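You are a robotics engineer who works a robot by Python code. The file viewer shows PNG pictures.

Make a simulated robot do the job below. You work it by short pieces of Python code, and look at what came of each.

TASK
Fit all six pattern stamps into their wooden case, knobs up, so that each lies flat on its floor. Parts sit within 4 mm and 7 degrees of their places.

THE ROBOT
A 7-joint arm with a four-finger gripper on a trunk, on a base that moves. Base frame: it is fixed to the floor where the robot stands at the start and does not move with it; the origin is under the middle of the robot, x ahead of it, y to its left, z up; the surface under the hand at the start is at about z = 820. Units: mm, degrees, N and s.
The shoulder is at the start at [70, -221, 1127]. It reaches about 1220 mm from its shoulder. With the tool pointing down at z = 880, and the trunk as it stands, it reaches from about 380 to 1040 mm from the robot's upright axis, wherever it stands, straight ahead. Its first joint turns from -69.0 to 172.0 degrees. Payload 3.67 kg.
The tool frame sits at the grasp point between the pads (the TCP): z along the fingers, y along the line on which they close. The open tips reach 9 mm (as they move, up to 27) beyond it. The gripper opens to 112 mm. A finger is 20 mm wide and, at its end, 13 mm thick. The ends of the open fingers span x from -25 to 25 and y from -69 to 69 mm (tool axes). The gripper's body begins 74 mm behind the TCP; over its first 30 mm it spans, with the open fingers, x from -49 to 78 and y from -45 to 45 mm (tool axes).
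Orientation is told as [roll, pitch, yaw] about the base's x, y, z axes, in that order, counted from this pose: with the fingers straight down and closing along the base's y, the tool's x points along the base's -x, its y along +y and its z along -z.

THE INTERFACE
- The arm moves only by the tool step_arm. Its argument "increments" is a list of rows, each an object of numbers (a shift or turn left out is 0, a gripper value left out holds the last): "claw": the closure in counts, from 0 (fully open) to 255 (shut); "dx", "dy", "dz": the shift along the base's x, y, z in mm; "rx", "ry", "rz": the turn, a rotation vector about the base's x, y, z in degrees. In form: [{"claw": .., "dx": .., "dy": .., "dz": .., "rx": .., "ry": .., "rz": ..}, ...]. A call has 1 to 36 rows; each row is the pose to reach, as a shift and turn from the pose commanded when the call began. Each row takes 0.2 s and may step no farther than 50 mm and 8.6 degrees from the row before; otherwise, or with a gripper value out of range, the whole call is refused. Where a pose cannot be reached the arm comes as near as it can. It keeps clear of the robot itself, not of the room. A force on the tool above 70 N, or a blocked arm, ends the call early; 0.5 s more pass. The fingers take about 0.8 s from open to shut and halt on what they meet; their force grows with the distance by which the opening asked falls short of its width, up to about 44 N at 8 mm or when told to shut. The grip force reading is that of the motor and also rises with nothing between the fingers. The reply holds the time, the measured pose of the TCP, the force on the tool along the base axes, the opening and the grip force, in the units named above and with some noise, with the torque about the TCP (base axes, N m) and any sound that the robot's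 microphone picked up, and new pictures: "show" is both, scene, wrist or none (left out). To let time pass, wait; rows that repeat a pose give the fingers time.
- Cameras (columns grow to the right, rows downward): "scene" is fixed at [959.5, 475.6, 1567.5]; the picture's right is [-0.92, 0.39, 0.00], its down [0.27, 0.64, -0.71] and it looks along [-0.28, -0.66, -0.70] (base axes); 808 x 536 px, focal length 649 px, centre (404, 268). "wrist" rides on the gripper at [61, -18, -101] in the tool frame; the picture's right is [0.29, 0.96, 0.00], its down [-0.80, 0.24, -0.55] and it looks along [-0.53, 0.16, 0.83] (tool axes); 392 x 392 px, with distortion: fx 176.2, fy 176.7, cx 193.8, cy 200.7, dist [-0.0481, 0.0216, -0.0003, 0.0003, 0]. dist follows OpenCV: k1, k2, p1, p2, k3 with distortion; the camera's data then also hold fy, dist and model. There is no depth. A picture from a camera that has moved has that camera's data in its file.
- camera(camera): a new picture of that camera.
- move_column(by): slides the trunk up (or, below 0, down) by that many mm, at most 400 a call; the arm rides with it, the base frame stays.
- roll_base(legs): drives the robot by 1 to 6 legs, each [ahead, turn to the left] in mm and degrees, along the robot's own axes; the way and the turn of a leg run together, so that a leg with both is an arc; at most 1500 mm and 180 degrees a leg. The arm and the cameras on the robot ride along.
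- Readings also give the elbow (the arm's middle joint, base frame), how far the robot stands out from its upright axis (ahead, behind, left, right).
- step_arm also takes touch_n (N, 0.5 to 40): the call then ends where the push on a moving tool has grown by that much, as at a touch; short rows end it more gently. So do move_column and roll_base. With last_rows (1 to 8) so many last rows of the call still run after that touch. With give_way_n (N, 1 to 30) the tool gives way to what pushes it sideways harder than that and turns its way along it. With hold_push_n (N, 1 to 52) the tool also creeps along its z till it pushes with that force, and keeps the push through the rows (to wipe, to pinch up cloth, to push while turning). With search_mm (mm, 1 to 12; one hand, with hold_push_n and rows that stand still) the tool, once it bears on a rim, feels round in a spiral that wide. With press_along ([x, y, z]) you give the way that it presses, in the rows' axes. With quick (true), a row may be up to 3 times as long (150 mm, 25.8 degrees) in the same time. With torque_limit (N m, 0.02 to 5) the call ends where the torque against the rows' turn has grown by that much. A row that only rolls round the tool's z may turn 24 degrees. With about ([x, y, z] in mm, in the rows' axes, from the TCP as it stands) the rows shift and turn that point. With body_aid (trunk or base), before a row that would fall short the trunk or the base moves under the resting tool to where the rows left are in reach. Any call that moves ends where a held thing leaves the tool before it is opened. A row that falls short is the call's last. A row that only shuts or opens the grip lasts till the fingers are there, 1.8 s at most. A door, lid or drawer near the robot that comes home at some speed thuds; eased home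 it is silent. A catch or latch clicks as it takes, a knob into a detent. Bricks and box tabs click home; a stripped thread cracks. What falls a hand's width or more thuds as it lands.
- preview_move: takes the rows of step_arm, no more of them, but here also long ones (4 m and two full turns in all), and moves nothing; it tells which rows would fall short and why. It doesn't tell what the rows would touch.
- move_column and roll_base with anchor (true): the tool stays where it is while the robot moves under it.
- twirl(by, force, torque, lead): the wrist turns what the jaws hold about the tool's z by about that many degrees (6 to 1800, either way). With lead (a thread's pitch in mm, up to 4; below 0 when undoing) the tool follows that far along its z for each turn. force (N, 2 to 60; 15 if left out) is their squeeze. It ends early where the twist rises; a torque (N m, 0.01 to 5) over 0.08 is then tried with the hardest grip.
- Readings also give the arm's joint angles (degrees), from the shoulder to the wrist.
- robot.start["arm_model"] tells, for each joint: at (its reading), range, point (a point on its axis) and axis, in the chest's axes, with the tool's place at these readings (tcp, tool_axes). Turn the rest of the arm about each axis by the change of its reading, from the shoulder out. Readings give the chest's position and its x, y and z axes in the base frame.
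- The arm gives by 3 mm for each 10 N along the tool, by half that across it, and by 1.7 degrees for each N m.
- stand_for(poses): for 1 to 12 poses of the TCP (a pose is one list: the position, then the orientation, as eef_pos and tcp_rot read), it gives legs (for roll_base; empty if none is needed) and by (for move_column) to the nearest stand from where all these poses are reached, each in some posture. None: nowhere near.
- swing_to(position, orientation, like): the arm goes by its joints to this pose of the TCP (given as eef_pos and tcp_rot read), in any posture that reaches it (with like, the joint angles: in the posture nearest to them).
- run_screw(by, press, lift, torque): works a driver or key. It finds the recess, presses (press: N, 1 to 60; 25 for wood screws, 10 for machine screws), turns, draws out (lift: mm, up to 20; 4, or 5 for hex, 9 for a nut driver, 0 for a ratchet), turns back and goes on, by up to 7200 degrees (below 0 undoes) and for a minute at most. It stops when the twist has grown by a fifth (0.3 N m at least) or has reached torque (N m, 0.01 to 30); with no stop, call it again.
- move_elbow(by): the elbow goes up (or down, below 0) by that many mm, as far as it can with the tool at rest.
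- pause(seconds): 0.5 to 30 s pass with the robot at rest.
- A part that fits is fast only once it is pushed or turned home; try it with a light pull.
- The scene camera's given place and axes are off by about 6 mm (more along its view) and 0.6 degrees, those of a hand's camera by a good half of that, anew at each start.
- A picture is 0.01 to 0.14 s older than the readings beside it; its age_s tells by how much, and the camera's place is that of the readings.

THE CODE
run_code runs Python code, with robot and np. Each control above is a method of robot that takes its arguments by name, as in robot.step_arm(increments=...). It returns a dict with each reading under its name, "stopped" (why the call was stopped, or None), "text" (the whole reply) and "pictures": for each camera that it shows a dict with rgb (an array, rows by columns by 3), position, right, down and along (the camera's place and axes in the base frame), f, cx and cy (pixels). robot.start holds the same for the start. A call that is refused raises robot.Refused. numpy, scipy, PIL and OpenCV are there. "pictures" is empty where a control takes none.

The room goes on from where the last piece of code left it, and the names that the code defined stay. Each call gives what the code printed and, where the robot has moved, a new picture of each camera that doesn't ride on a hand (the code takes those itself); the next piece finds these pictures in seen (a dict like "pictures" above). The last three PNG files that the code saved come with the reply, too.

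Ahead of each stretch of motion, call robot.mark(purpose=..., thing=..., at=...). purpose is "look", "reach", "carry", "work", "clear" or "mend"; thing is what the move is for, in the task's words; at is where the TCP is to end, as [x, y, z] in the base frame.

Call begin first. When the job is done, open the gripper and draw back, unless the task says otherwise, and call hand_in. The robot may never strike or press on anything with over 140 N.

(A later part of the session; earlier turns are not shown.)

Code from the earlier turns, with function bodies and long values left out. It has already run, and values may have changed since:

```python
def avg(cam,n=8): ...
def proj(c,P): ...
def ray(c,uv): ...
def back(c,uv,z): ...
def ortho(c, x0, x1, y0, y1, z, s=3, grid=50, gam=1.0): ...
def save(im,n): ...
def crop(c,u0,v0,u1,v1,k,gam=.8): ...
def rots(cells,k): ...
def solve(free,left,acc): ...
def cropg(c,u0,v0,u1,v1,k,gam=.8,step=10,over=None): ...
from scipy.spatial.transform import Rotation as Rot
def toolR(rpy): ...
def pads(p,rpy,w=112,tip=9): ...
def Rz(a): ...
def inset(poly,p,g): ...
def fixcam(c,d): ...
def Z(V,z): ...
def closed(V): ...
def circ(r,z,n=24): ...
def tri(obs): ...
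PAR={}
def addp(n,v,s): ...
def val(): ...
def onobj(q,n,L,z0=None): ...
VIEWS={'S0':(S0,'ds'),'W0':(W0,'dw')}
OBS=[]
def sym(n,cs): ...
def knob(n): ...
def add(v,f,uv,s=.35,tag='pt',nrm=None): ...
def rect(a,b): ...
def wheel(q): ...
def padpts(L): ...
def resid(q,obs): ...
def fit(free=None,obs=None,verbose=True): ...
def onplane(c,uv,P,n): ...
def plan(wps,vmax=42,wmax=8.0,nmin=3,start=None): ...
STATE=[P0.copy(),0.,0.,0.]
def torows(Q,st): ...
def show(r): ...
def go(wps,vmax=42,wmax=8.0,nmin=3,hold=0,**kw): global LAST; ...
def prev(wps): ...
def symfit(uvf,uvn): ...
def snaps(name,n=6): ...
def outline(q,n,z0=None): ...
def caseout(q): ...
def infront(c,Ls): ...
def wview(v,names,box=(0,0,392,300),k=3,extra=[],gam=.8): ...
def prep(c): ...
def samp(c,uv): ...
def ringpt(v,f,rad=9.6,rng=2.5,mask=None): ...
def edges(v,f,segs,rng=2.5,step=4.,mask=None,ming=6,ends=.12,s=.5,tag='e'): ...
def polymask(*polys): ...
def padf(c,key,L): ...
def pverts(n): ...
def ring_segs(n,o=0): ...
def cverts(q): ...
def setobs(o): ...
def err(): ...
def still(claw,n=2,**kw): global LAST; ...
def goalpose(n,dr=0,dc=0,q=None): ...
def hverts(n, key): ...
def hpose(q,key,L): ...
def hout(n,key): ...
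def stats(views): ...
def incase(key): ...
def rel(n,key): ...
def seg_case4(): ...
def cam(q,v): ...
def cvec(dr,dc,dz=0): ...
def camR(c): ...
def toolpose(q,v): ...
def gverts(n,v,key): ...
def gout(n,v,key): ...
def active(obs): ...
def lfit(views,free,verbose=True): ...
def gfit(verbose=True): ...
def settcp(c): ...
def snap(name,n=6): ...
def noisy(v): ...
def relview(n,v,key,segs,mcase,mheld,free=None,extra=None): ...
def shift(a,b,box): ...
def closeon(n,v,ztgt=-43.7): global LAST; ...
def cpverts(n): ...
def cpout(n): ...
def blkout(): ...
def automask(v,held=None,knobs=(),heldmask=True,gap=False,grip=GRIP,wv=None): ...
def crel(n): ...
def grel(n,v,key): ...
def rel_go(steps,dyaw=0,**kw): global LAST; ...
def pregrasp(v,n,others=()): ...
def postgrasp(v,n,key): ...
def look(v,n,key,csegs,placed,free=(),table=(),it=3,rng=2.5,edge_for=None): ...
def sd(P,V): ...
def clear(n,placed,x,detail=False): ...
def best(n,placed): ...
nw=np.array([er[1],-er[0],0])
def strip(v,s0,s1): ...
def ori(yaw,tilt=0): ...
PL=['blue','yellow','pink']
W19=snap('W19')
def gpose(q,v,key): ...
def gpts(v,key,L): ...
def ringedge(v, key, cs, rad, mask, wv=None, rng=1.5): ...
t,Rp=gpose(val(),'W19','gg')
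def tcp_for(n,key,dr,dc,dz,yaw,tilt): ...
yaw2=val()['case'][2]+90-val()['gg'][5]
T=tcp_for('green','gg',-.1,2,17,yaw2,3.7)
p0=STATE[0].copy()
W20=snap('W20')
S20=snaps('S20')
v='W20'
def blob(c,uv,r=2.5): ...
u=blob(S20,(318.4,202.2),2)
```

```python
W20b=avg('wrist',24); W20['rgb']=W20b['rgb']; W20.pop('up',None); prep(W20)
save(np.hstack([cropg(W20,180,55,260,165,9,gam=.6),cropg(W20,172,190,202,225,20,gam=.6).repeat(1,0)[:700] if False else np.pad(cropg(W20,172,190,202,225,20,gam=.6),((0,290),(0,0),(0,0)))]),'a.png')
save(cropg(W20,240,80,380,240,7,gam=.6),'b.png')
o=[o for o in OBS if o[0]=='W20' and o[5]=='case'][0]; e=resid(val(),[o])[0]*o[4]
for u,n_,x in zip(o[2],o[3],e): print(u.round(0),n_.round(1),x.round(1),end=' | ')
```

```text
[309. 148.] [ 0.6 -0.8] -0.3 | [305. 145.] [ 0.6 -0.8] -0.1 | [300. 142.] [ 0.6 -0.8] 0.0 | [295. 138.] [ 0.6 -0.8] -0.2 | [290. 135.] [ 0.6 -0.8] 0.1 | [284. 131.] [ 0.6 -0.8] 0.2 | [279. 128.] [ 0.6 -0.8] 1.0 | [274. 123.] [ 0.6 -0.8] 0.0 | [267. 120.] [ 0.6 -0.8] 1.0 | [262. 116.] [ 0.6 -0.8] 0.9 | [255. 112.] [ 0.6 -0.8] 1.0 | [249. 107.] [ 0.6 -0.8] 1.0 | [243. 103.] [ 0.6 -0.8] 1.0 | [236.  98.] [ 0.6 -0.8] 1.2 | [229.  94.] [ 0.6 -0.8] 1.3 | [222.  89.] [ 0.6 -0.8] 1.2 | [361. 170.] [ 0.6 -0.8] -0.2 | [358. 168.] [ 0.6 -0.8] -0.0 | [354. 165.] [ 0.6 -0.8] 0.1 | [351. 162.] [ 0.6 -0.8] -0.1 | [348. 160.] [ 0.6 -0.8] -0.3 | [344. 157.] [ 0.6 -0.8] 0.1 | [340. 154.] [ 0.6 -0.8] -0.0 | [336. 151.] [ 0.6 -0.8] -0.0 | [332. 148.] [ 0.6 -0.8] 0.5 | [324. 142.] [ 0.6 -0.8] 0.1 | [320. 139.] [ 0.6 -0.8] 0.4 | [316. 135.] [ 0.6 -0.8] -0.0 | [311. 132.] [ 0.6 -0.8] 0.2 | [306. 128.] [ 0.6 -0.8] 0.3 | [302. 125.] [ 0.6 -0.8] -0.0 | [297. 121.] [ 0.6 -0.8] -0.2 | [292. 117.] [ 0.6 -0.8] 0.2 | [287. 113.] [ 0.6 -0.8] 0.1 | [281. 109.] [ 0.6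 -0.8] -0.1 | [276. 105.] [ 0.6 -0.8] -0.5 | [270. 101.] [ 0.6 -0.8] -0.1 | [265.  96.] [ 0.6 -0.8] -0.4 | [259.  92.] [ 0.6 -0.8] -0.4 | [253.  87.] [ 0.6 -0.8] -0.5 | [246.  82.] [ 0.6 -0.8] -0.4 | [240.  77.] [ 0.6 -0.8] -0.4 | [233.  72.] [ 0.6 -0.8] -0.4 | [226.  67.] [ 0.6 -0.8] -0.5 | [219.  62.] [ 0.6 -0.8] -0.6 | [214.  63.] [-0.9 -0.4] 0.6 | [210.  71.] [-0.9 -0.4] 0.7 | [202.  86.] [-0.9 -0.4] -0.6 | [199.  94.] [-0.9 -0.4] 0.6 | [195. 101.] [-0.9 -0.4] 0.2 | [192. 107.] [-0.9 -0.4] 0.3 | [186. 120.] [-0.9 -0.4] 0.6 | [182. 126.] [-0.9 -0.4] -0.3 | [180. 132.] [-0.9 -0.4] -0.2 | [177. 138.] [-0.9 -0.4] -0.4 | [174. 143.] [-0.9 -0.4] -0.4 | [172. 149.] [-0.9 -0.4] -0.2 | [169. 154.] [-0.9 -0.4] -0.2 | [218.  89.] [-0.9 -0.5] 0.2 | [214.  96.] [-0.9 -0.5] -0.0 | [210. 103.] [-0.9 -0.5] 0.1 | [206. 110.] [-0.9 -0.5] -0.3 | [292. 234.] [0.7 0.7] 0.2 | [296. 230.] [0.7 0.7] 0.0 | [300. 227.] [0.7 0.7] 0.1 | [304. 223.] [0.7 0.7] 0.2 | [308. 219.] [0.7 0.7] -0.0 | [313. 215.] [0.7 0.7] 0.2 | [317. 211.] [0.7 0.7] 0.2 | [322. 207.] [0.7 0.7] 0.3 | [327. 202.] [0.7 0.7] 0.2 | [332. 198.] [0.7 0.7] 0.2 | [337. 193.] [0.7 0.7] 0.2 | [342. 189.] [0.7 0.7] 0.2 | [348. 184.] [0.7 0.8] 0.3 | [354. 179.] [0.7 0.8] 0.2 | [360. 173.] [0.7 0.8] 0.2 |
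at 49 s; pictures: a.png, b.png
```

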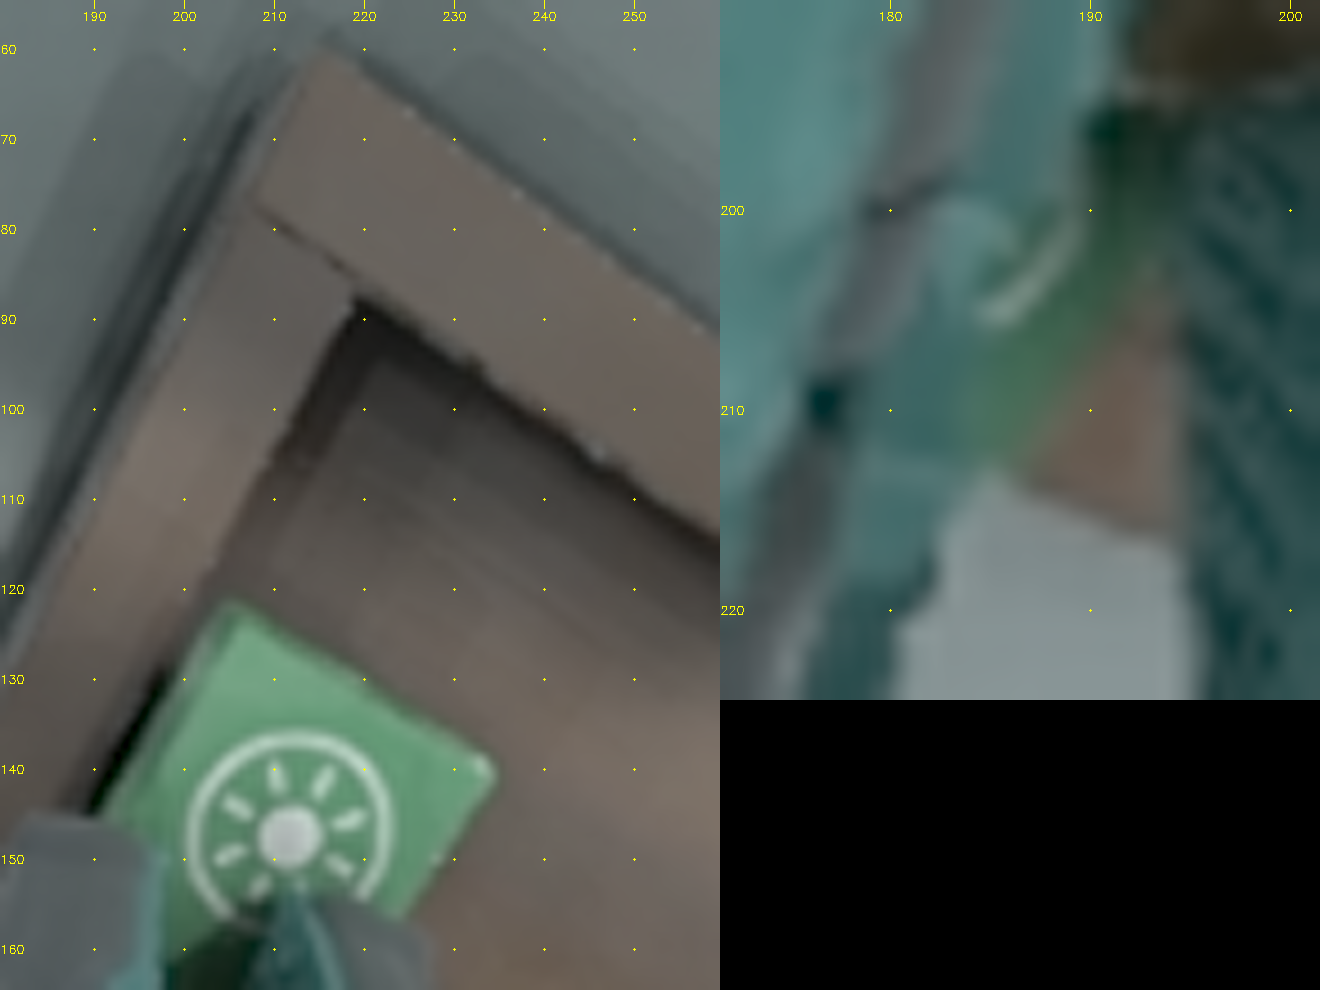

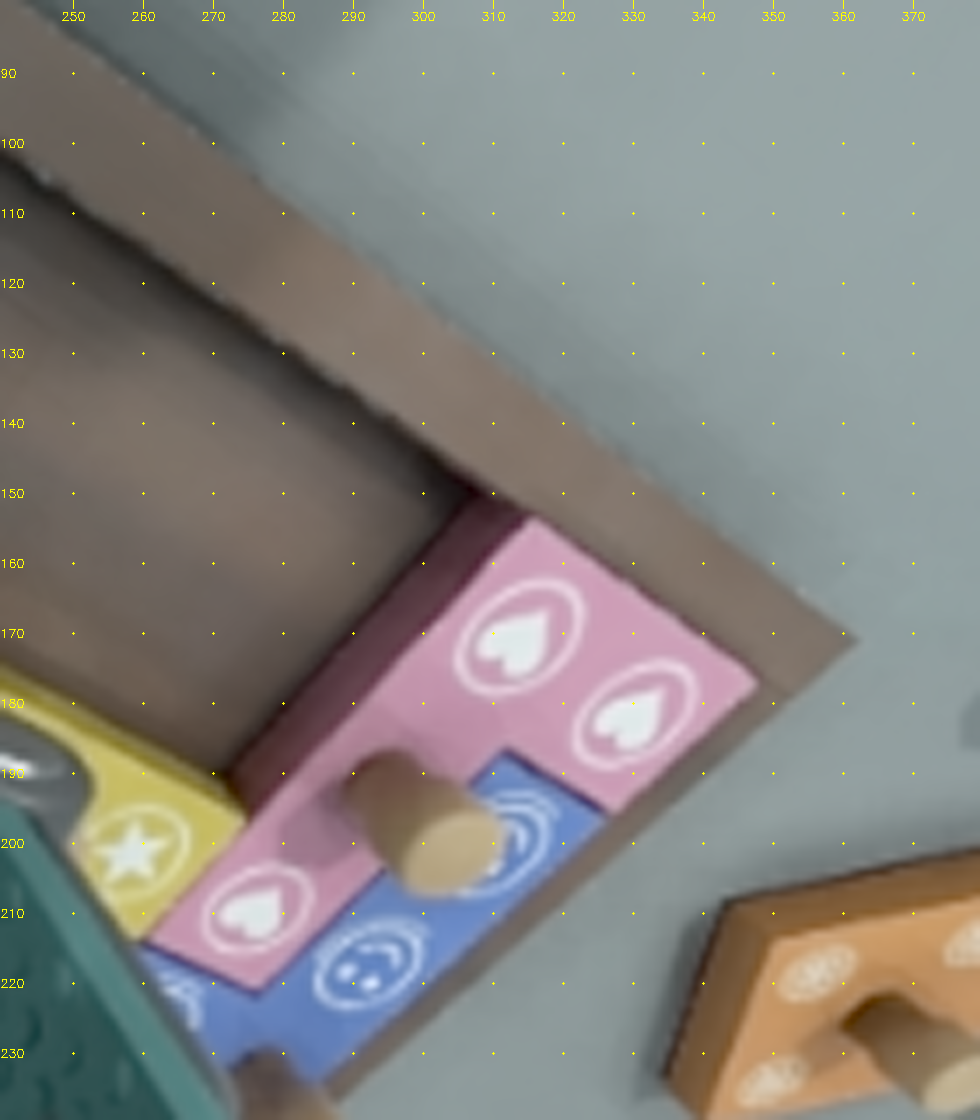

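```python
v='W20'
OBS[:]=[o for o in OBS if not(o[0]=='S20' and o[5]=='held') and not (o[0]=='S19')]
for it in range(2):
    m=automask(v,gap=True)
    setobs(edges(v,gverts('green',v,'gg'),[(0,1,.04,.3),(0,1,.7,.97)],mask=automask(v,gap=True,grip=[(196,150),(222,150),(222,199),(196,199)]),rng=1.2,tag='held',step=1.5,s=.35))
    setobs(edges(v,gverts('green',v,'gg'),[(1,2,0,.5)],mask=m,rng=1.2,tag='held2',step=2,s=.6))
    setobs(ringedge(v,'gg',(1,0),8.7,m))
    mm=automask(v,('green','gg'),['pinkC','blueC','orange'])
    setobs(edges(v,cverts,[(6,7),(3,0,0,.2),(5,6),(2,3,.36,.62)],mask=mm,rng=1.3,tag='case',s=.6,ming=4,step=5))
    setobs(edges(v,cverts,[(4,5,.02,.12)],mask=m,rng=1.5,tag='gap',s=.6,ming=4,step=2))
    fr=['n'+v,'gg']; r=fit(fr,[o for o in OBS if set(fr)&active([o])],it==1)
print(grel('green',v,'gg')); stats([v,'S20'])
for o in OBS:
    if o[0] in(v,'S20') and o[5] in('held','held2','ring'): print((resid(val(),[o])[0]*o[4]).round(1))
```

```text
nW20 [-1.16  0.08  0.13  0.02 -0.   -0.02] +- [0.17 0.2  0.31 0.08 0.12 0.05]
gg [  0.15   0.07 -14.34  -3.62   0.76 166.95] +- [0.22 0.2  0.51 0.7  0.68 0.28]
{'d': array([-0.29,  2.24, 16.51]), 'yaw': np.float64(-0.61), 'up': array([-0.14, -0.89])}
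W20 sun 2 med 0.22 n>0.7 0 [-0.3  0.1]
S20 sun 2 med 0.05 n>0.7 0 [ 0.1 -0.1]
W20 pinkC 30 med 0.11 n>0.7 0 
W20 yellowC 6 med 0.11 n>0.7 0 [-0.2 -0.2 -0.2 -0.1  0.1 -0. ]
W20 orange 18 med 0.12 n>0.7 0 
W20 held 21 med 0.25 n>0.7 1 
W20 held2 8 med 0.76 n>0.7 5 [-0.7 -0.8 -0.9 -1.  -1.   0.1  0.2  0.1]
W20 ring 18 med 0.05 n>0.7 0 
W20 case 65 med 0.12 n>0.7 1 
[-0.4 -0.4 -0.6 -0.5 -0.4  0.   0.2  0.3  0.4  0.5  0.5  1.1 -0.  -0.  -0.  -0.  -0.  -0.  -0.   0.1  0.2]
[-0.7 -0.8 -0.9 -1.  -1.   0.1  0.2  0.1]
[ 0.   0.   0.2  0.2  0.2 -0.1  0.   0.   0.  -0.  -0.  -0.3  0.  -0.  -0.1  0.  -0.  -0.1]
at 49 s; pictures: none, as the robot has not moved
```

```python
r=rel_go([(.35,0,-1.5),(.35,0,-3)],dyaw=.5)
W21=snap('W21',12)
def lookG(v):
    PAR['n'+v][2]=np.array([.9,.9,.7,.15,.15,.15]); PAR['n'+v][0]=PAR['nW20'][0].copy()
    for it in range(3):
        m=automask(v,('green','gg'),['pinkC','blueC','orange'])
        setobs(edges(v,cverts,[(6,7),(3,0,0,.2),(5,6),(2,3,.36,.62)],mask=m,rng=2.3-.5*it,tag='case',s=.6,ming=4,step=5))
        setobs(edges(v,cpverts('pink'),[(4,5),(1,2),(0,1),(2,3),(5,0)],mask=m,rng=1.9-.3*it,tag='pinkC',step=5))
        setobs(edges(v,cpverts('yellow'),[(0,1)],mask=m,rng=1.9-.3*it,tag='yellowC',step=4))
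        setobs(edges(v,pverts('orange'),ring_segs(4),mask=m,rng=1.9-.2*it,tag='orange',step=5))
        lfit([v],['n'+v],False)
    print(grel('green',v,'gg'),val()['n'+v].round(2),'sun',blob(VIEWS[v][0],(211.5,147),4.3),blob(W20,(211.5,147),4.3)); stats([v])
lookG('W21')
```

```text
t: 50.5
eef_pos: [787.4, -389.4, 892.4]
tcp_rot: [4.0, 0.1, -8.7]
contact_force: [0.4, -0.8, -2.0]
ft_torque: [-0.02, -0.01, 0.02]
width: 11.5
grasp_force: 19.9

stopped None
W21 tcp [ 787.55 -391.34  893.68] [ 3.92  0.11 -8.72] cmd [ 786.97 -391.07  891.38   -8.38    3.7 ]
{'d': array([ 0.34,  2.98, 14.57]), 'yaw': np.float64(-0.14), 'up': array([-0.09, -0.9 ])} [-1.24  0.48 -0.77 -0.02 -0.    0.1 ] sun [211.99380185 147.16717586] [211.97946147 147.15953456]
W21 case 66 med 0.19 n>0.7 1 
W21 pinkC 31 med 0.13 n>0.7 2 
W21 yellowC 5 med 0.03 n>0.7 0 [-0.3  0.   0.  -0.1  0. ]
W21 orange 20 med 0.1 n>0.7 0
at 51 s; pictures: scene
```

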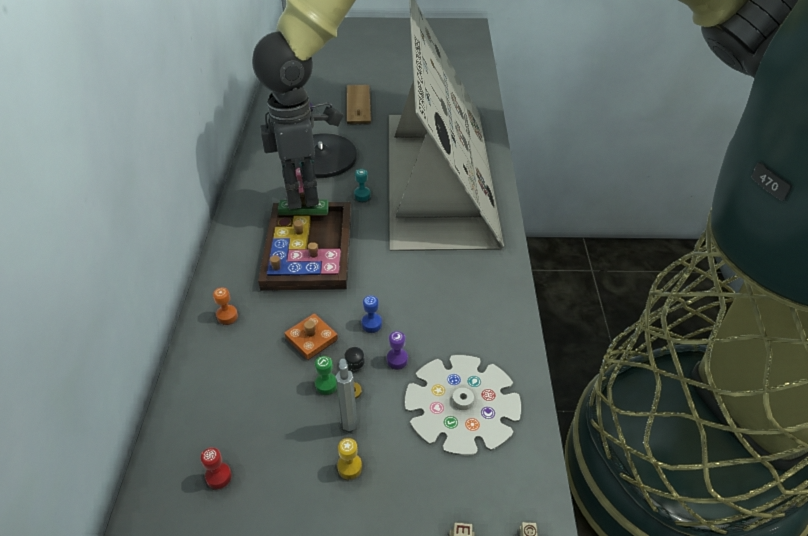

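```python
a=-.2
r=rel_go([(a,0,-1.2),(a,0,-2.5),(a,0,-4),(a,0,-5.7),(a,-.3,-8),(a,-1.6,-10.5),(a-.1,-2.9,-12.3),(a-.1,-3.1,-13.6),(a-.1,-3.1,-14.6),(a-.1,-3.1,-15.4),(a-.1,-3.1,-16.2)],dyaw=.1,touch_n=2.5)
W22=snap('W22',10); S22=snaps('S22')
lookG('W22')
save(np.hstack([wview('W22',['case'],(130,40,370,260),4,gam=.7,extra=gout('green','W22','gg')),cropg(S22,255,180,355,290,8,gam=.7)]),'a.png')
```

```text
t: 53.0
eef_pos: [789.9, -392.7, 878.6]
tcp_rot: [4.0, 0.1, -8.2]
contact_force: [-0.7, 1.0, 1.2]
ft_torque: [0.01, 0.1, -0.04]
width: 11.5
grasp_force: 19.3

stopped stopped in row 10: the force on the tool changed by as much as was asked; the commanded pose now lies on the row's line, as far along as the tool got
W22 tcp [ 789.87 -392.22  879.41] [ 4.04  0.32 -8.22] cmd [ 789.87 -392.22  879.41   -8.28    3.7 ]
{'d': array([ 0.11, -0.44,  0.29]), 'yaw': np.float64(0.29), 'up': array([-0.16, -1.09])} [-0.34 -0.21 -0.78 -0.03 -0.04  0.04] sun [212.14512177 147.173722  ] [211.97946147 147.15953456]
W22 case 69 med 0.13 n>0.7 3 
W22 pinkC 34 med 0.2 n>0.7 2 
W22 yellowC 8 med 0.01 n>0.7 0 [-0.4 -0.1 -0.  -0.1 -0.  -0.  -0.  -0. ]
W22 orange 15 med 0.08 n>0.7 0
at 53 s; pictures: scene, a.png
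```

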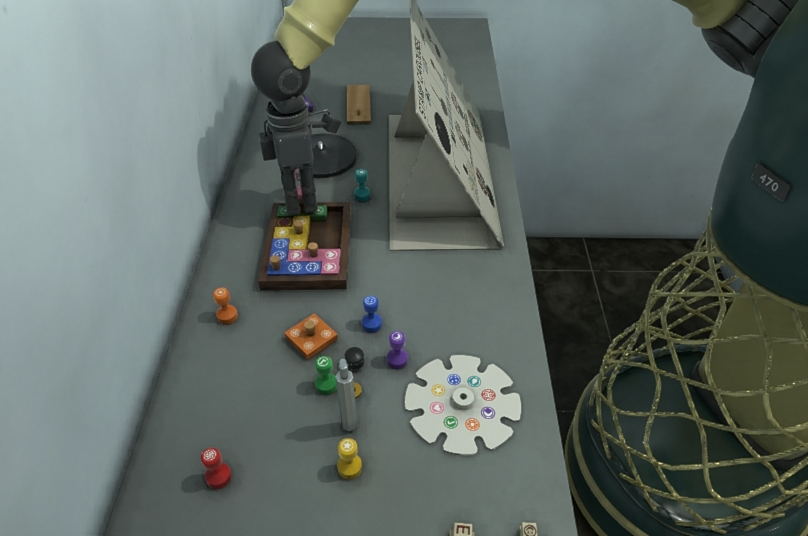

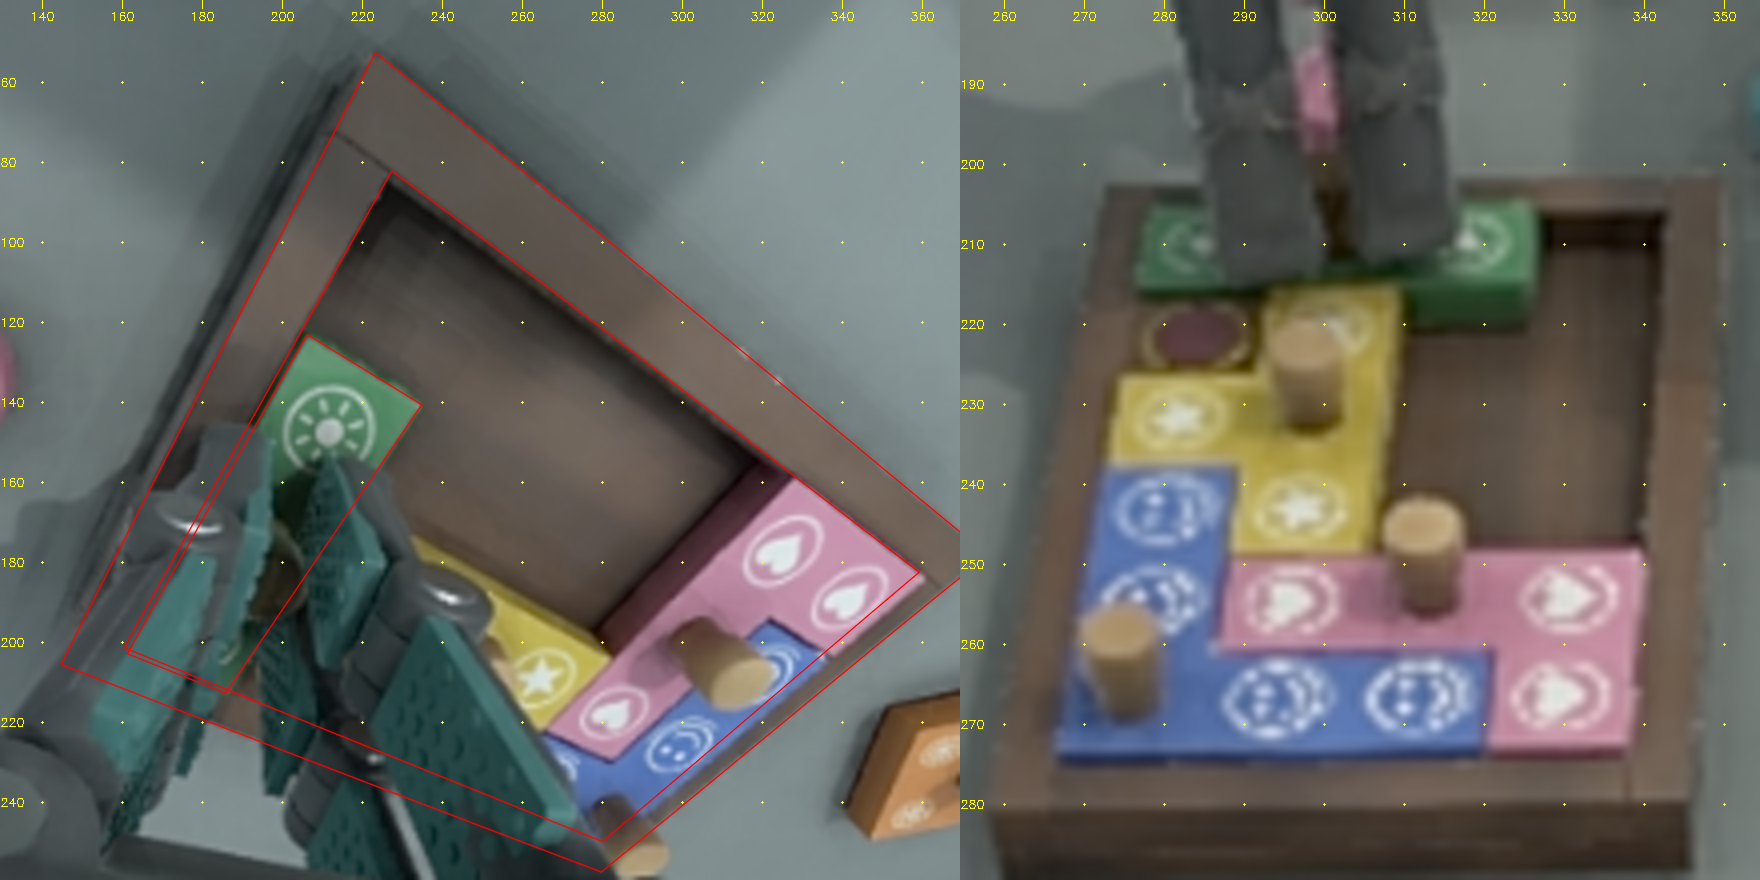

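```python
addp('greenC',np.r_[goalpose('green',.1,-.4)[0],158.7],[.7,.7,.7])
robot.mark(purpose='clear',thing='green pattern stamp',at=[790,-395,925])
r=still(202,2)
q=val(); tgt=np.r_[q['purple'][:2],864.8]
robot.mark(purpose='reach',thing='purple pattern stamp',at=tgt.round(1).tolist())
p0=STATE[0].copy(); y0=STATE[1]
r=go([(p0+[0,-1.5,24],y0,3.7,200),(p0+[-8,-32,54],y0-2,2.5,195),(tgt+[16,55,62],-27,0,186),(tgt+[0,0,28],-29.5,0,186),(tgt,-29.5,0,186)],hold=1)
W23=snap('W23'); S23=snaps('S23')
save(wview('W23',['purple'],(60,40,340,260),4),'a.png')
```

```text
t: 53.7
eef_pos: [790.4, -392.4, 879.1]
tcp_rot: [4.0, -0.2, -8.2]
contact_force: [0.0, 0.1, 0.2]
mean force: [-0.07, 0.4, 0.04]
ft_torque: [0.0, -0.01, -0.02]
width: 23.5
grasp_force: 0.1
joint angles: [133.9, 25.3, 5.1, 93.2, -26.0, -42.3, 12.9]
elbow: [433.5, -439.6, 1428.7]
joints allow a turn about the tool's z of: [220.0, -210.0]
trunk travel left (down, up): [-574.0, 266.0]
robot x, y, heading: [-1.1, -1.6, -0.0]
stands out: [846.0, 280.0, 300.0, 522.0]
chest position: [0.2, -1.0, 1126.1]
chest axes: [[1.0, 0.0, -0.0003], [0.0, 1.0, 0.0006], [0.0003, -0.0006, 1.0]]
15 rows
t: 57.9
eef_pos: [681.2, -777.9, 861.3]
tcp_rot: [0.2, 0.0, -29.3]
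contact_force: [-0.8, -0.7, 4.0]
ft_torque: [0.03, -0.05, 0.02]
width: 30.1
grasp_force: 0.0
joint angles: [137.9, 45.8, -13.6, 77.0, -27.7, -50.2, 4.6]
elbow: [335.8, -599.0, 1367.3]
joints allow a turn about the tool's z of: [220.0, -190.0]
trunk travel left (down, up): [-574.0, 266.0]
robot x, y, heading: [-1.1, -1.6, -0.0]
stands out: [749.0, 280.0, 300.0, 841.0]
chest position: [0.0, -1.2, 1125.8]
chest axes: [[1.0, -0.0001, -0.0001], [0.0001, 1.0, 0.0001], [0.0001, -0.0001, 1.0]]
W23 tcp [ 682.08 -780.26  862.81] [  0.2    0.05 -29.39] cmd [ 682.17 -777.02  864.8   -29.5     0.  ]
at 58 s; pictures: scene, a.png
```

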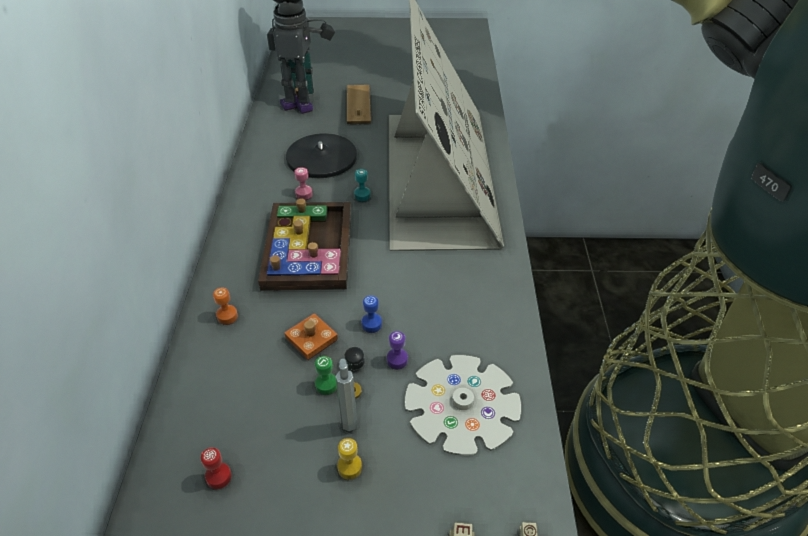

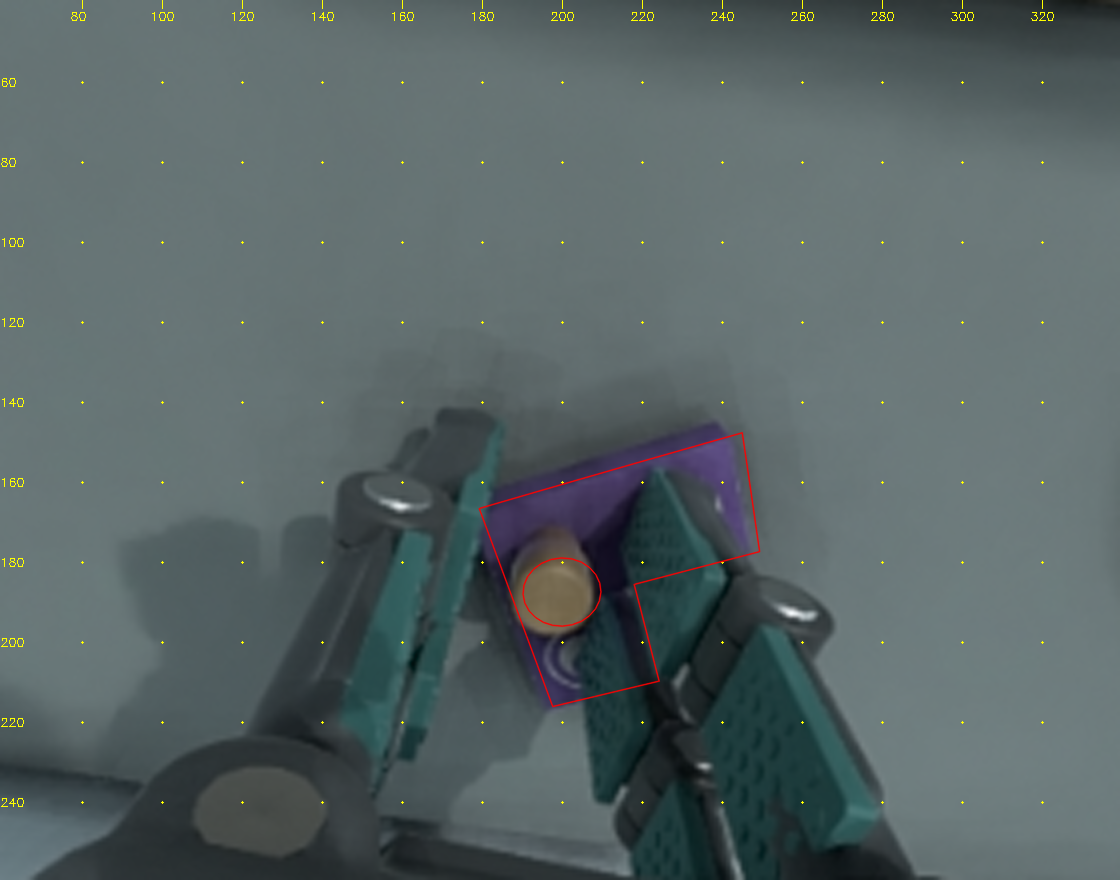

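```python
v='W23'; PAR['n'+v][2]=np.array([1.,1.,1.5,.15,.15,.15])
add(v,lambda q:pverts('purple')(q)[[4,5,1]],[(247,177),(242,148),(196,216.7)],1.,'rough'); add(v,knob('purple'),(197.5,188.5),1.,'rough')
fr=['n'+v,'purple']; fit(fr,[o for o in OBS if set(fr)&active([o])],False); OBS[:]=[o for o in OBS if not(o[0]==v and o[5]=='rough')]
for i in range(3):
    m=automask(v,None,['purple'],grip=[(165,139),(187,142),(184,160),(176,195),(165,232),(155,250),(204,255),(204,188),(212,180),(215,165),(222,154),(233,155),(244,180),(268,186),(300,257),(345,392),(0,392),(108,222),(142,175),(143,158)])
    setobs(edges(v,pverts('purple'),ring_segs(6)+[(11,6)],mask=m,rng=1.8,tag='purple',step=3))
    fit(fr,[o for o in OBS if set(fr)&active([o])],i==2)
q=val(); t,Rm=toolpose(q,v); print('knob in tool',((np.r_[q['purple'][:2],q['zt'][0]]-t)@Rm).round(2)); stats([v])
save(np.hstack([wview(v,['purple'],(160,125,270,235),8),cropg(S23,270,60,325,115,16,gam=.7)]),'a.png')
```

```text
nW23 [-0.51  1.31 -0.61  0.02  0.05  0.  ] +- [0.5  0.64 0.53 0.15 0.14 0.15]
purple [ 682.35 -778.03    4.6 ] +- [0.47 0.63 0.3 ]
knob in tool [  0.31   1.05 -41.24]
W23 purple 51 med 0.29 n>0.7 2
at 58 s; pictures: a.png
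```

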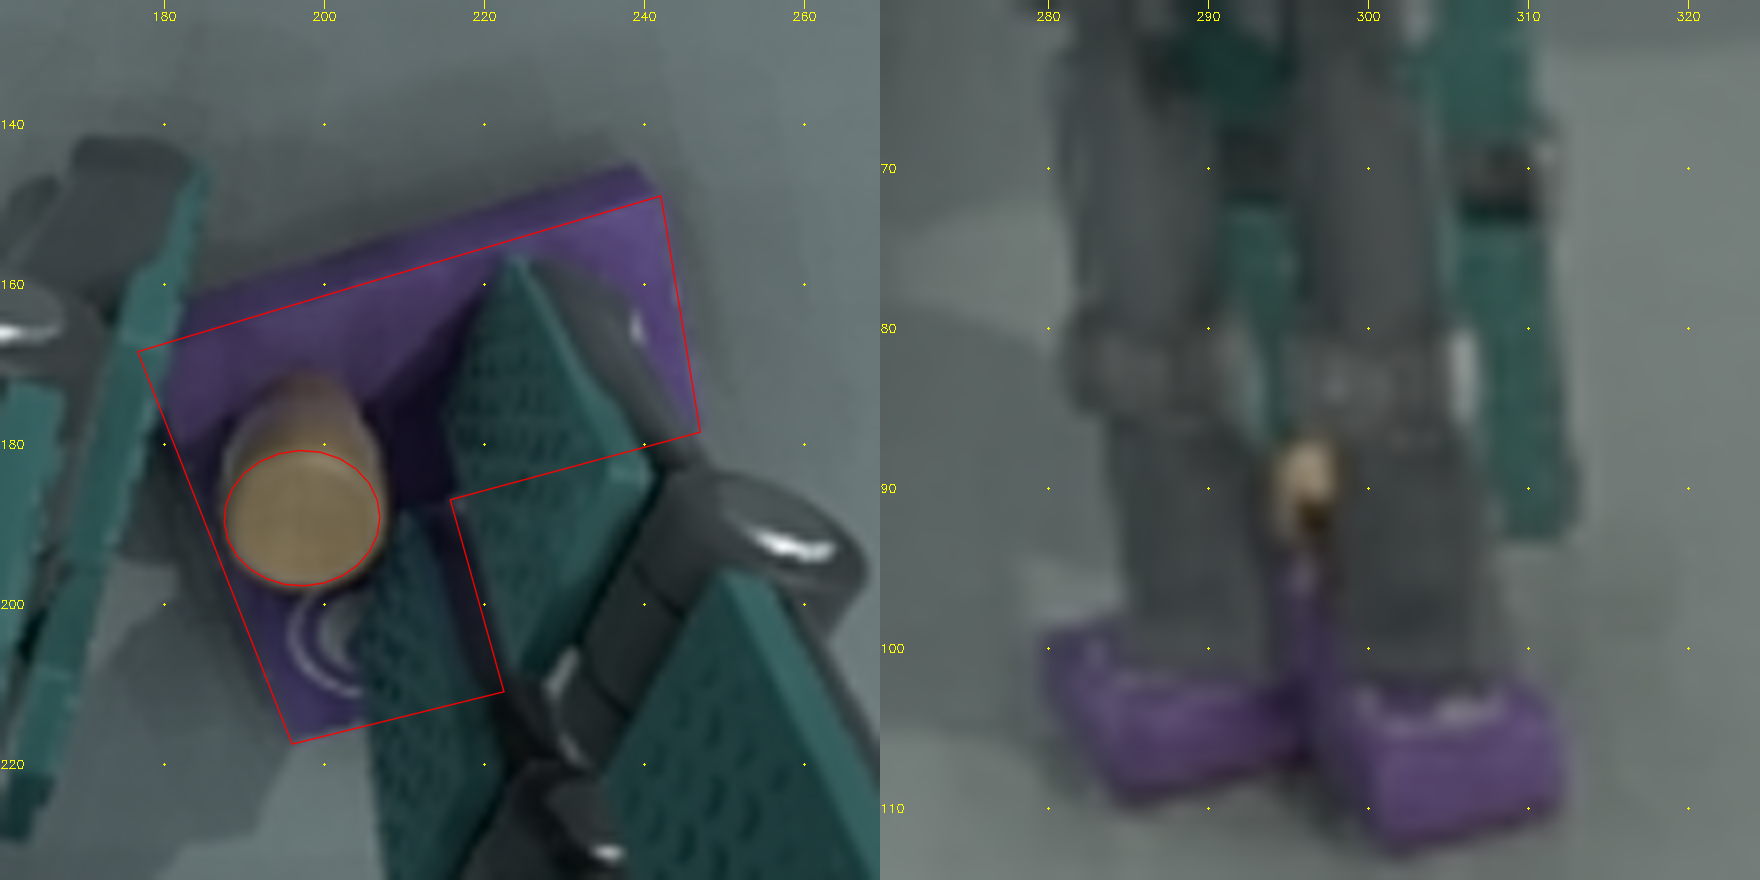

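```python
d=Rm@np.array([.25,1.0,0])+[0,0,3.5]
Q=np.array([np.r_[STATE[0]+d*k,STATE[1],STATE[2],c] for k,c in (([0,0,1],186),(1,200),(1,218),(1,238),(1,238))])
r=robot.step_arm(increments=torows(Q,STATE)); LAST=r; STATE[0]=STATE[0]+d; STATE[3]=238; print(r['text'].split('joint angles')[0])
W24=snap('W24',12)
postgrasp('W24','purple','gp'); PAR['gp'][2][2]=1.5
for it in range(2):
    setobs(edges('W24',gverts('purple','W24','gp'),ring_segs(6)+[(11,6)],mask=automask('W24',gap=True),rng=1.6,tag='held',step=2)); lfit(['W24'],['gp'],it==1)
save(np.hstack([wview('W24',[],(160,125,270,235),7,extra=gout('purple','W24','gp'),gam=.6),cropg(W24,160,125,270,235,7,gam=.6)]),'a.png')
```

```text
t: 60.5
eef_pos: [683.0, -774.8, 867.4]
tcp_rot: [-0.1, 0.1, -29.3]
contact_force: [-0.5, -0.1, -1.6]
mean force: [-0.05, 0.11, 0.56]
ft_torque: [-0.01, 0.02, 0.04]
width: 11.7
grasp_force: 19.3

W24 tcp [ 681.9  -776.73  868.14] [ -0.2    0.19 -29.46] cmd [ 682.88 -776.28  868.3   -29.5     0.  ]
gp [  0.03  -0.12 -44.09  -0.08   0.    35.03] +- [0.22 0.17 0.46 0.39 0.38 0.5 ]
W24 held 17 med 0.17 n>0.7 0 
gp [  0.15   0.21 -45.77   0.03  -0.14  34.11] +- [0.19 0.16 0.84 0.38 0.36 0.56]
at 61 s; pictures: scene, a.png
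```

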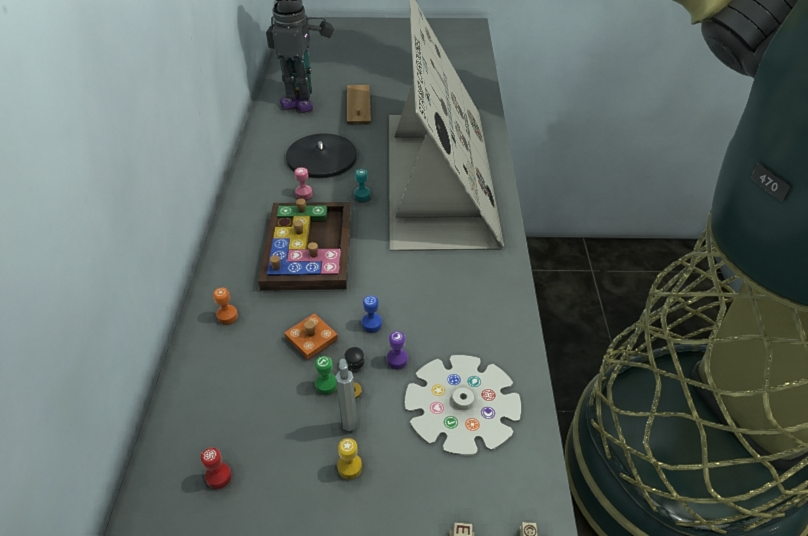

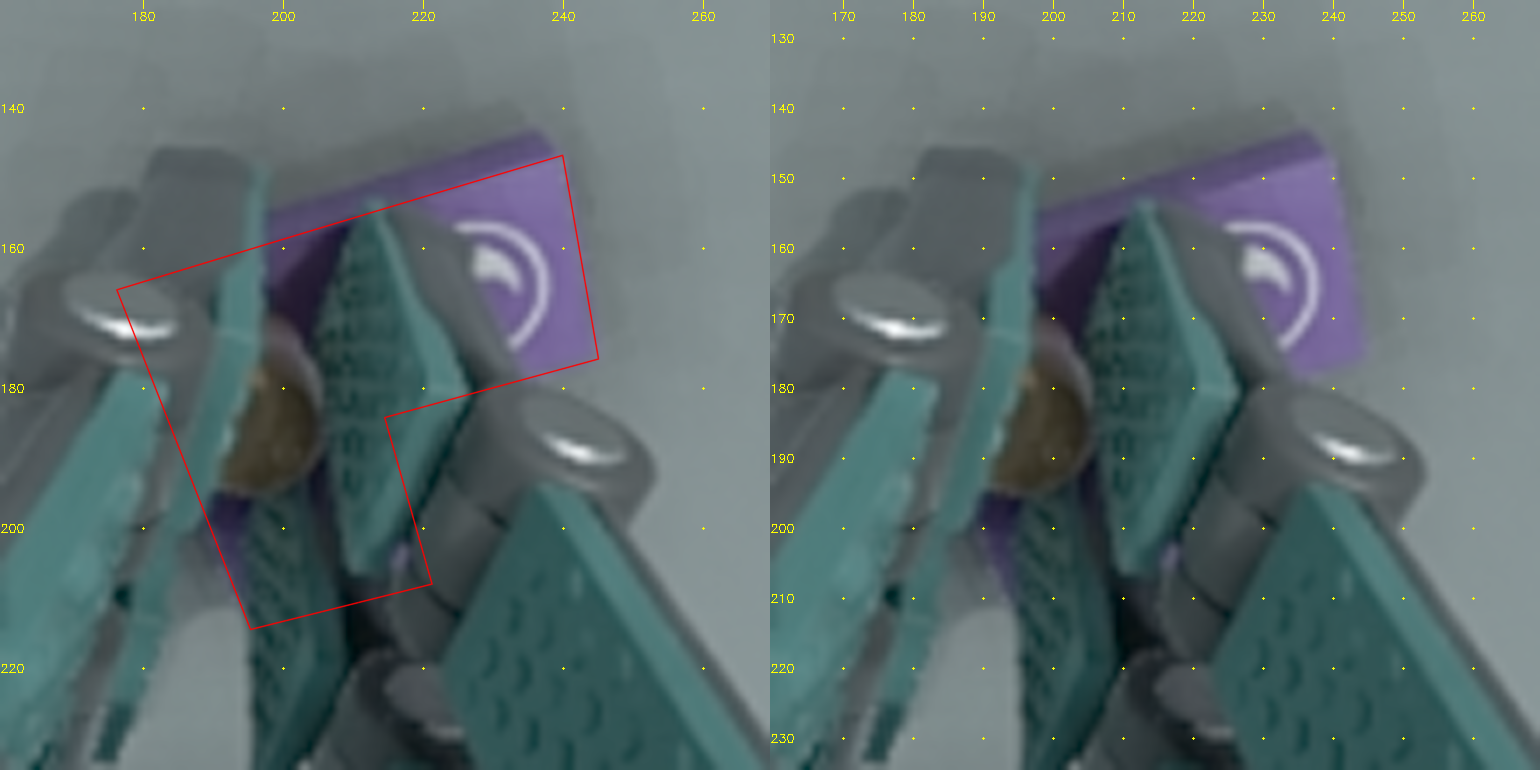

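```python
PAR['gp'][1][2]=-46.2; PAR['gp'][2][2]=.8; PAR['gp'][1][5]=34.1; PAR['gp'][2][5]=1
lfit(['W24'],['gp'])
yaw2=val()['case'][2]+180-val()['gp'][5]-360; T=tcp_for('purple','gp',2,0,16.5,yaw2,0); print(T,yaw2)
robot.mark(purpose='carry',thing='purple pattern stamp',at=(T-[0,0,16.5]).round(1).tolist())
p0=STATE[0].copy()
r=go([(p0+[0,2,30],-29.5,0,238),([698,-690,938],-52,0,238),([728,-480,944],-112,0,238),(T+[-3,-16,30],yaw2+5,0,238),(T,yaw2,0,238)],hold=1)
W25=snap('W25',12); S25=snaps('S25')
PL=['blue','yellow','pink','green']
save(wview('W25',['case'],(100,0,392,260),4,gam=.7,extra=gout('purple','W25','gp')+sum([cpout(k) for k in PL],[])),'a.png'); save(cropg(cam(val(),'S25'),265,170,365,270,10,gam=.7,over=gout('purple','W25','gp')),'b.png')
```

```text
gp [  0.14   0.28 -46.36   0.04  -0.14  33.82] +- [0.19 0.15 0.6  0.38 0.36 0.44]
[ 747.64052804 -342.25388539  895.60840681] -145.3254749732621
19 rows
t: 64.8
eef_pos: [745.9, -341.0, 896.9]
tcp_rot: [0.0, 0.0, -145.1]
contact_force: [0.5, 0.3, -0.4]
ft_torque: [-0.01, 0.01, -0.01]
width: 11.7
grasp_force: 18.4
joint angles: [135.8, -4.3, -17.4, 102.1, 24.7, -38.1, 115.4]
elbow: [456.1, -195.0, 1474.0]
joints allow a turn about the tool's z of: [70.0, -360.0]
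trunk travel left (down, up): [-574.0, 266.0]
robot x, y, heading: [-1.1, -1.6, -0.0]
stands out: [816.0, 280.0, 300.0, 407.0]
chest position: [-0.8, -0.1, 1126.8]
chest axes: [[1.0, 0.0001, -0.0004], [-0.0001, 1.0, 0.0002], [0.0004, -0.0002, 1.0]]
W25 tcp [ 746.   -342.54  896.45] [   0.11    0.08 -145.02] cmd [ 747.64 -342.25  895.61 -145.33    0.  ]
at 65 s; pictures: scene, a.png, b.png
```

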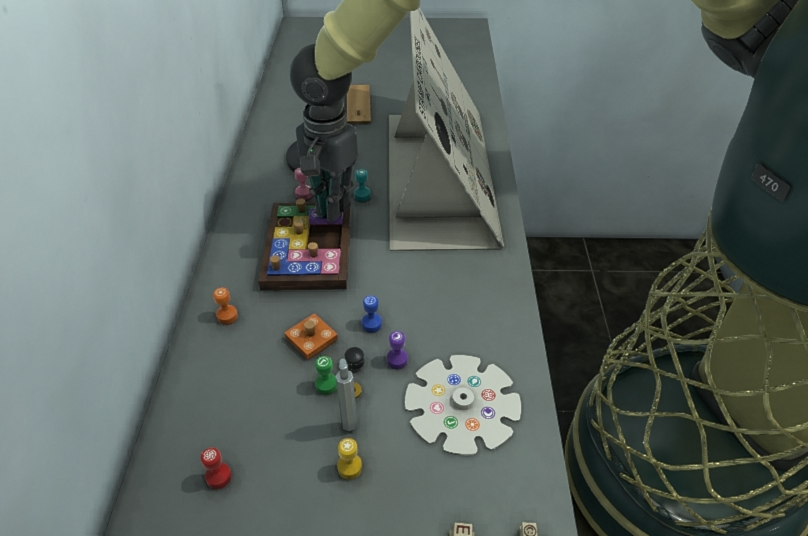

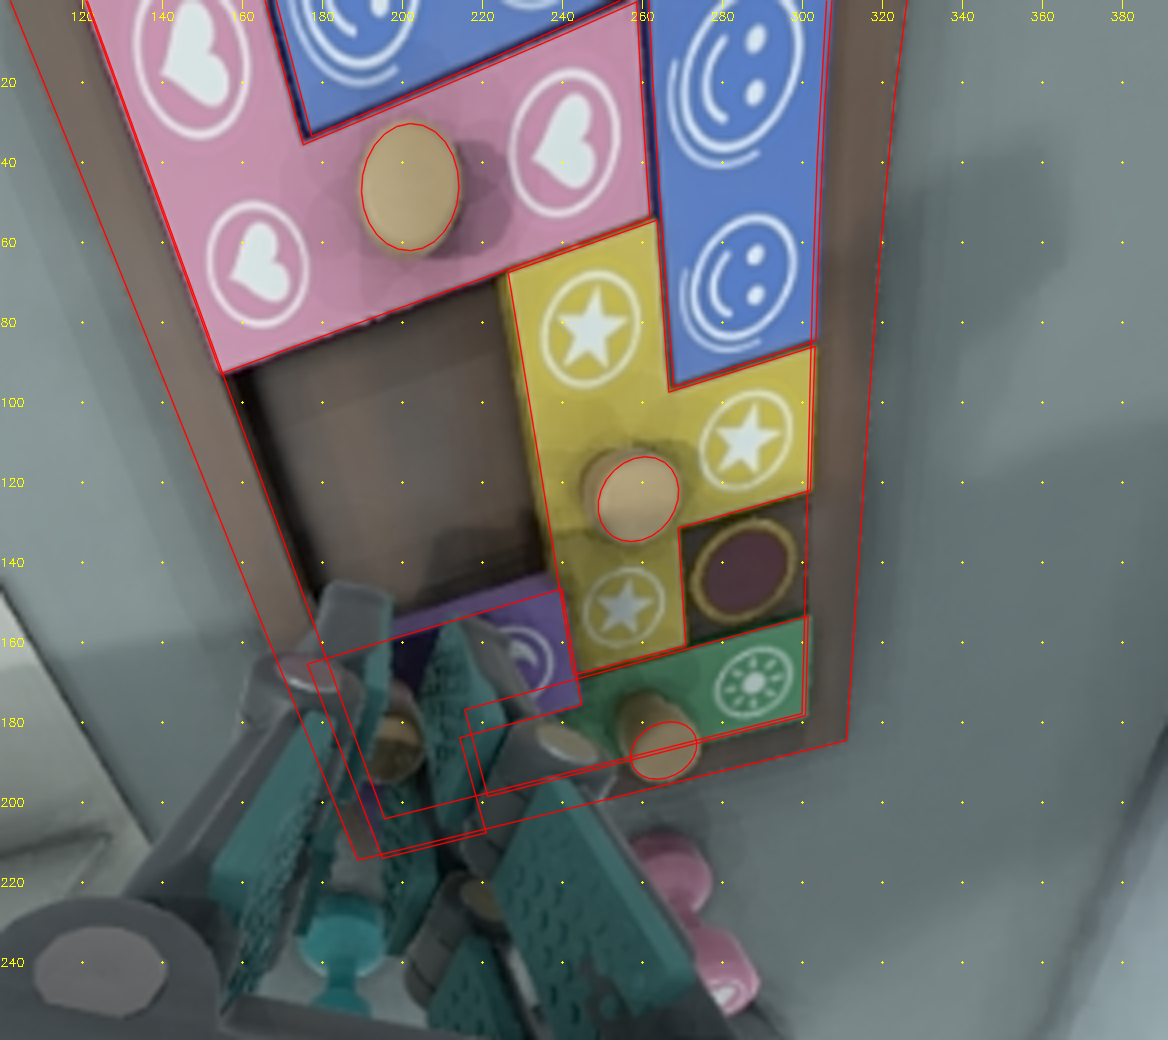

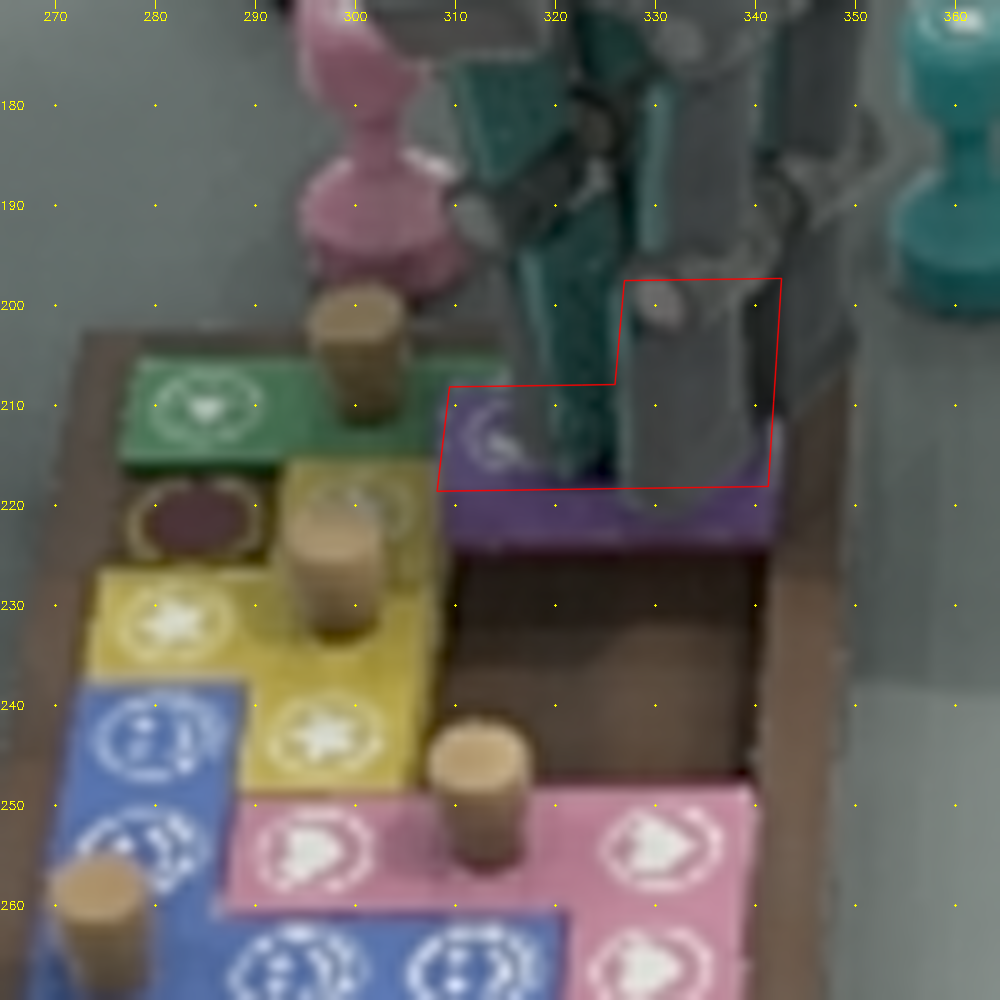

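```python
def lookP(v,free=(),sv=None):
    PAR['n'+v][2]=np.array([.9,.9,.7,.15,.15,.15])
    for it in range(3):
        m=automask(v,('purple','gp'),[k+'C' for k in PL]); g=2.2-.45*it
        setobs(edges(v,cverts,[(6,7),(2,3,.37,1),(4,5),(7,4)],mask=m,rng=g,tag='case',s=.6,ming=4,step=5))
        setobs(edges(v,cpverts('pink'),[(4,5,0,.62),(3,4),(0,1),(1,2),(5,0)],mask=m,rng=g-.2,tag='pinkC',step=5))
        setobs(edges(v,cpverts('yellow'),[(0,1),(2,3),(3,4),(4,5),(5,6),(6,7)],mask=m,rng=g-.2,tag='yellowC',step=4))
        setobs(edges(v,cpverts('green'),ring_segs(4),mask=m,rng=g-.2,tag='greenC',step=4))
        setobs(edges(v,gverts('purple',v,'gp'),ring_segs(6),mask=automask(v,gap=True),rng=1.2,tag='held',step=2))
        fr=['n'+v]+list(free); fit(fr,[o for o in OBS if set(fr)&active([o])],False)
    print(grel('purple',v,'gp'),val()['n'+v].round(2),val()['gp'].round(2),[(k,crel(k)) for k in PL]); stats([v])
ms=automask('S23',knobs=['greenC'],grip=None)
setobs(edges('S23',cpverts('green'),[(1,2),(3,0)],mask=ms,rng=1.2,tag='greenC',step=2))
add('S23',lambda q:onobj(q,'greenC',[(q['p'][0],0,q['h'][0]),(-q['p'][0],0,q['h'][0])],q['zt'][0]+q['zc'][0]),[blob(S23,(318.2,210),2),blob(S23,(285,210.3),2)],.25,'sun')
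lookP('W25',['gp','greenC','yellowC','pinkC'])
g_=grel('purple','W25','gp'); print(clear('purple',PL,(*g_['d'][:2],g_['yaw']),True))
for dc in(-.6,-.3,0,.3): print(dc,clear('purple',PL,(2,dc,0),True))
save(wview('W25',['case'],(140,60,320,225),7,gam=.6,extra=gout('purple','W25','gp')+sum([cpout(k)[:1] for k in PL],[])),'a.png')
```

```text
{'d': array([ 1.26,  1.07, 16.71]), 'yaw': np.float64(0.17), 'up': array([ 0.38, -0.02])} [ 0.36  0.06 -0.75 -0.12  0.15 -0.12] [  0.09   0.25 -46.24   0.07  -0.22  33.8 ] [('blue', (array([ 0.03, -0.17]), np.float64(0.23))), ('yellow', (array([ 0.35, -0.19]), np.float64(-0.31))), ('pink', (array([0.09, 0.43]), np.float64(-0.17))), ('green', (array([ 0.74, -0.85]), np.float64(-0.78)))]
W25 case 111 med 0.31 n>0.7 23 
W25 pinkC 63 med 0.1 n>0.7 0 
W25 yellowC 60 med 0.09 n>0.7 0 
W25 greenC 26 med 0.19 n>0.7 4 
W25 held 25 med 0.1 n>0.7 2 
{'wall': -0.21, 'block': 29.98, 'blue': 41.06, 'yellow': 1.91, 'pink': 55.6, 'green': 0.92}
-0.6 {'wall': 1.5, 'block': 28.35, 'blue': 39.38, 'yellow': 0.28, 'pink': 54.97, 'green': 0.99}
-0.3 {'wall': 1.2, 'block': 28.65, 'blue': 39.6, 'yellow': 0.58, 'pink': 54.98, 'green': 1.29}
0 {'wall': 0.9, 'block': 28.95, 'blue': 39.82, 'yellow': 0.88, 'pink': 54.98, 'green': 1.59}
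0.3 {'wall': 0.6, 'block': 29.25, 'blue': 40.04, 'yellow': 1.18, 'pink': 54.98, 'green': 1.61}
at 65 s; pictures: a.png
```

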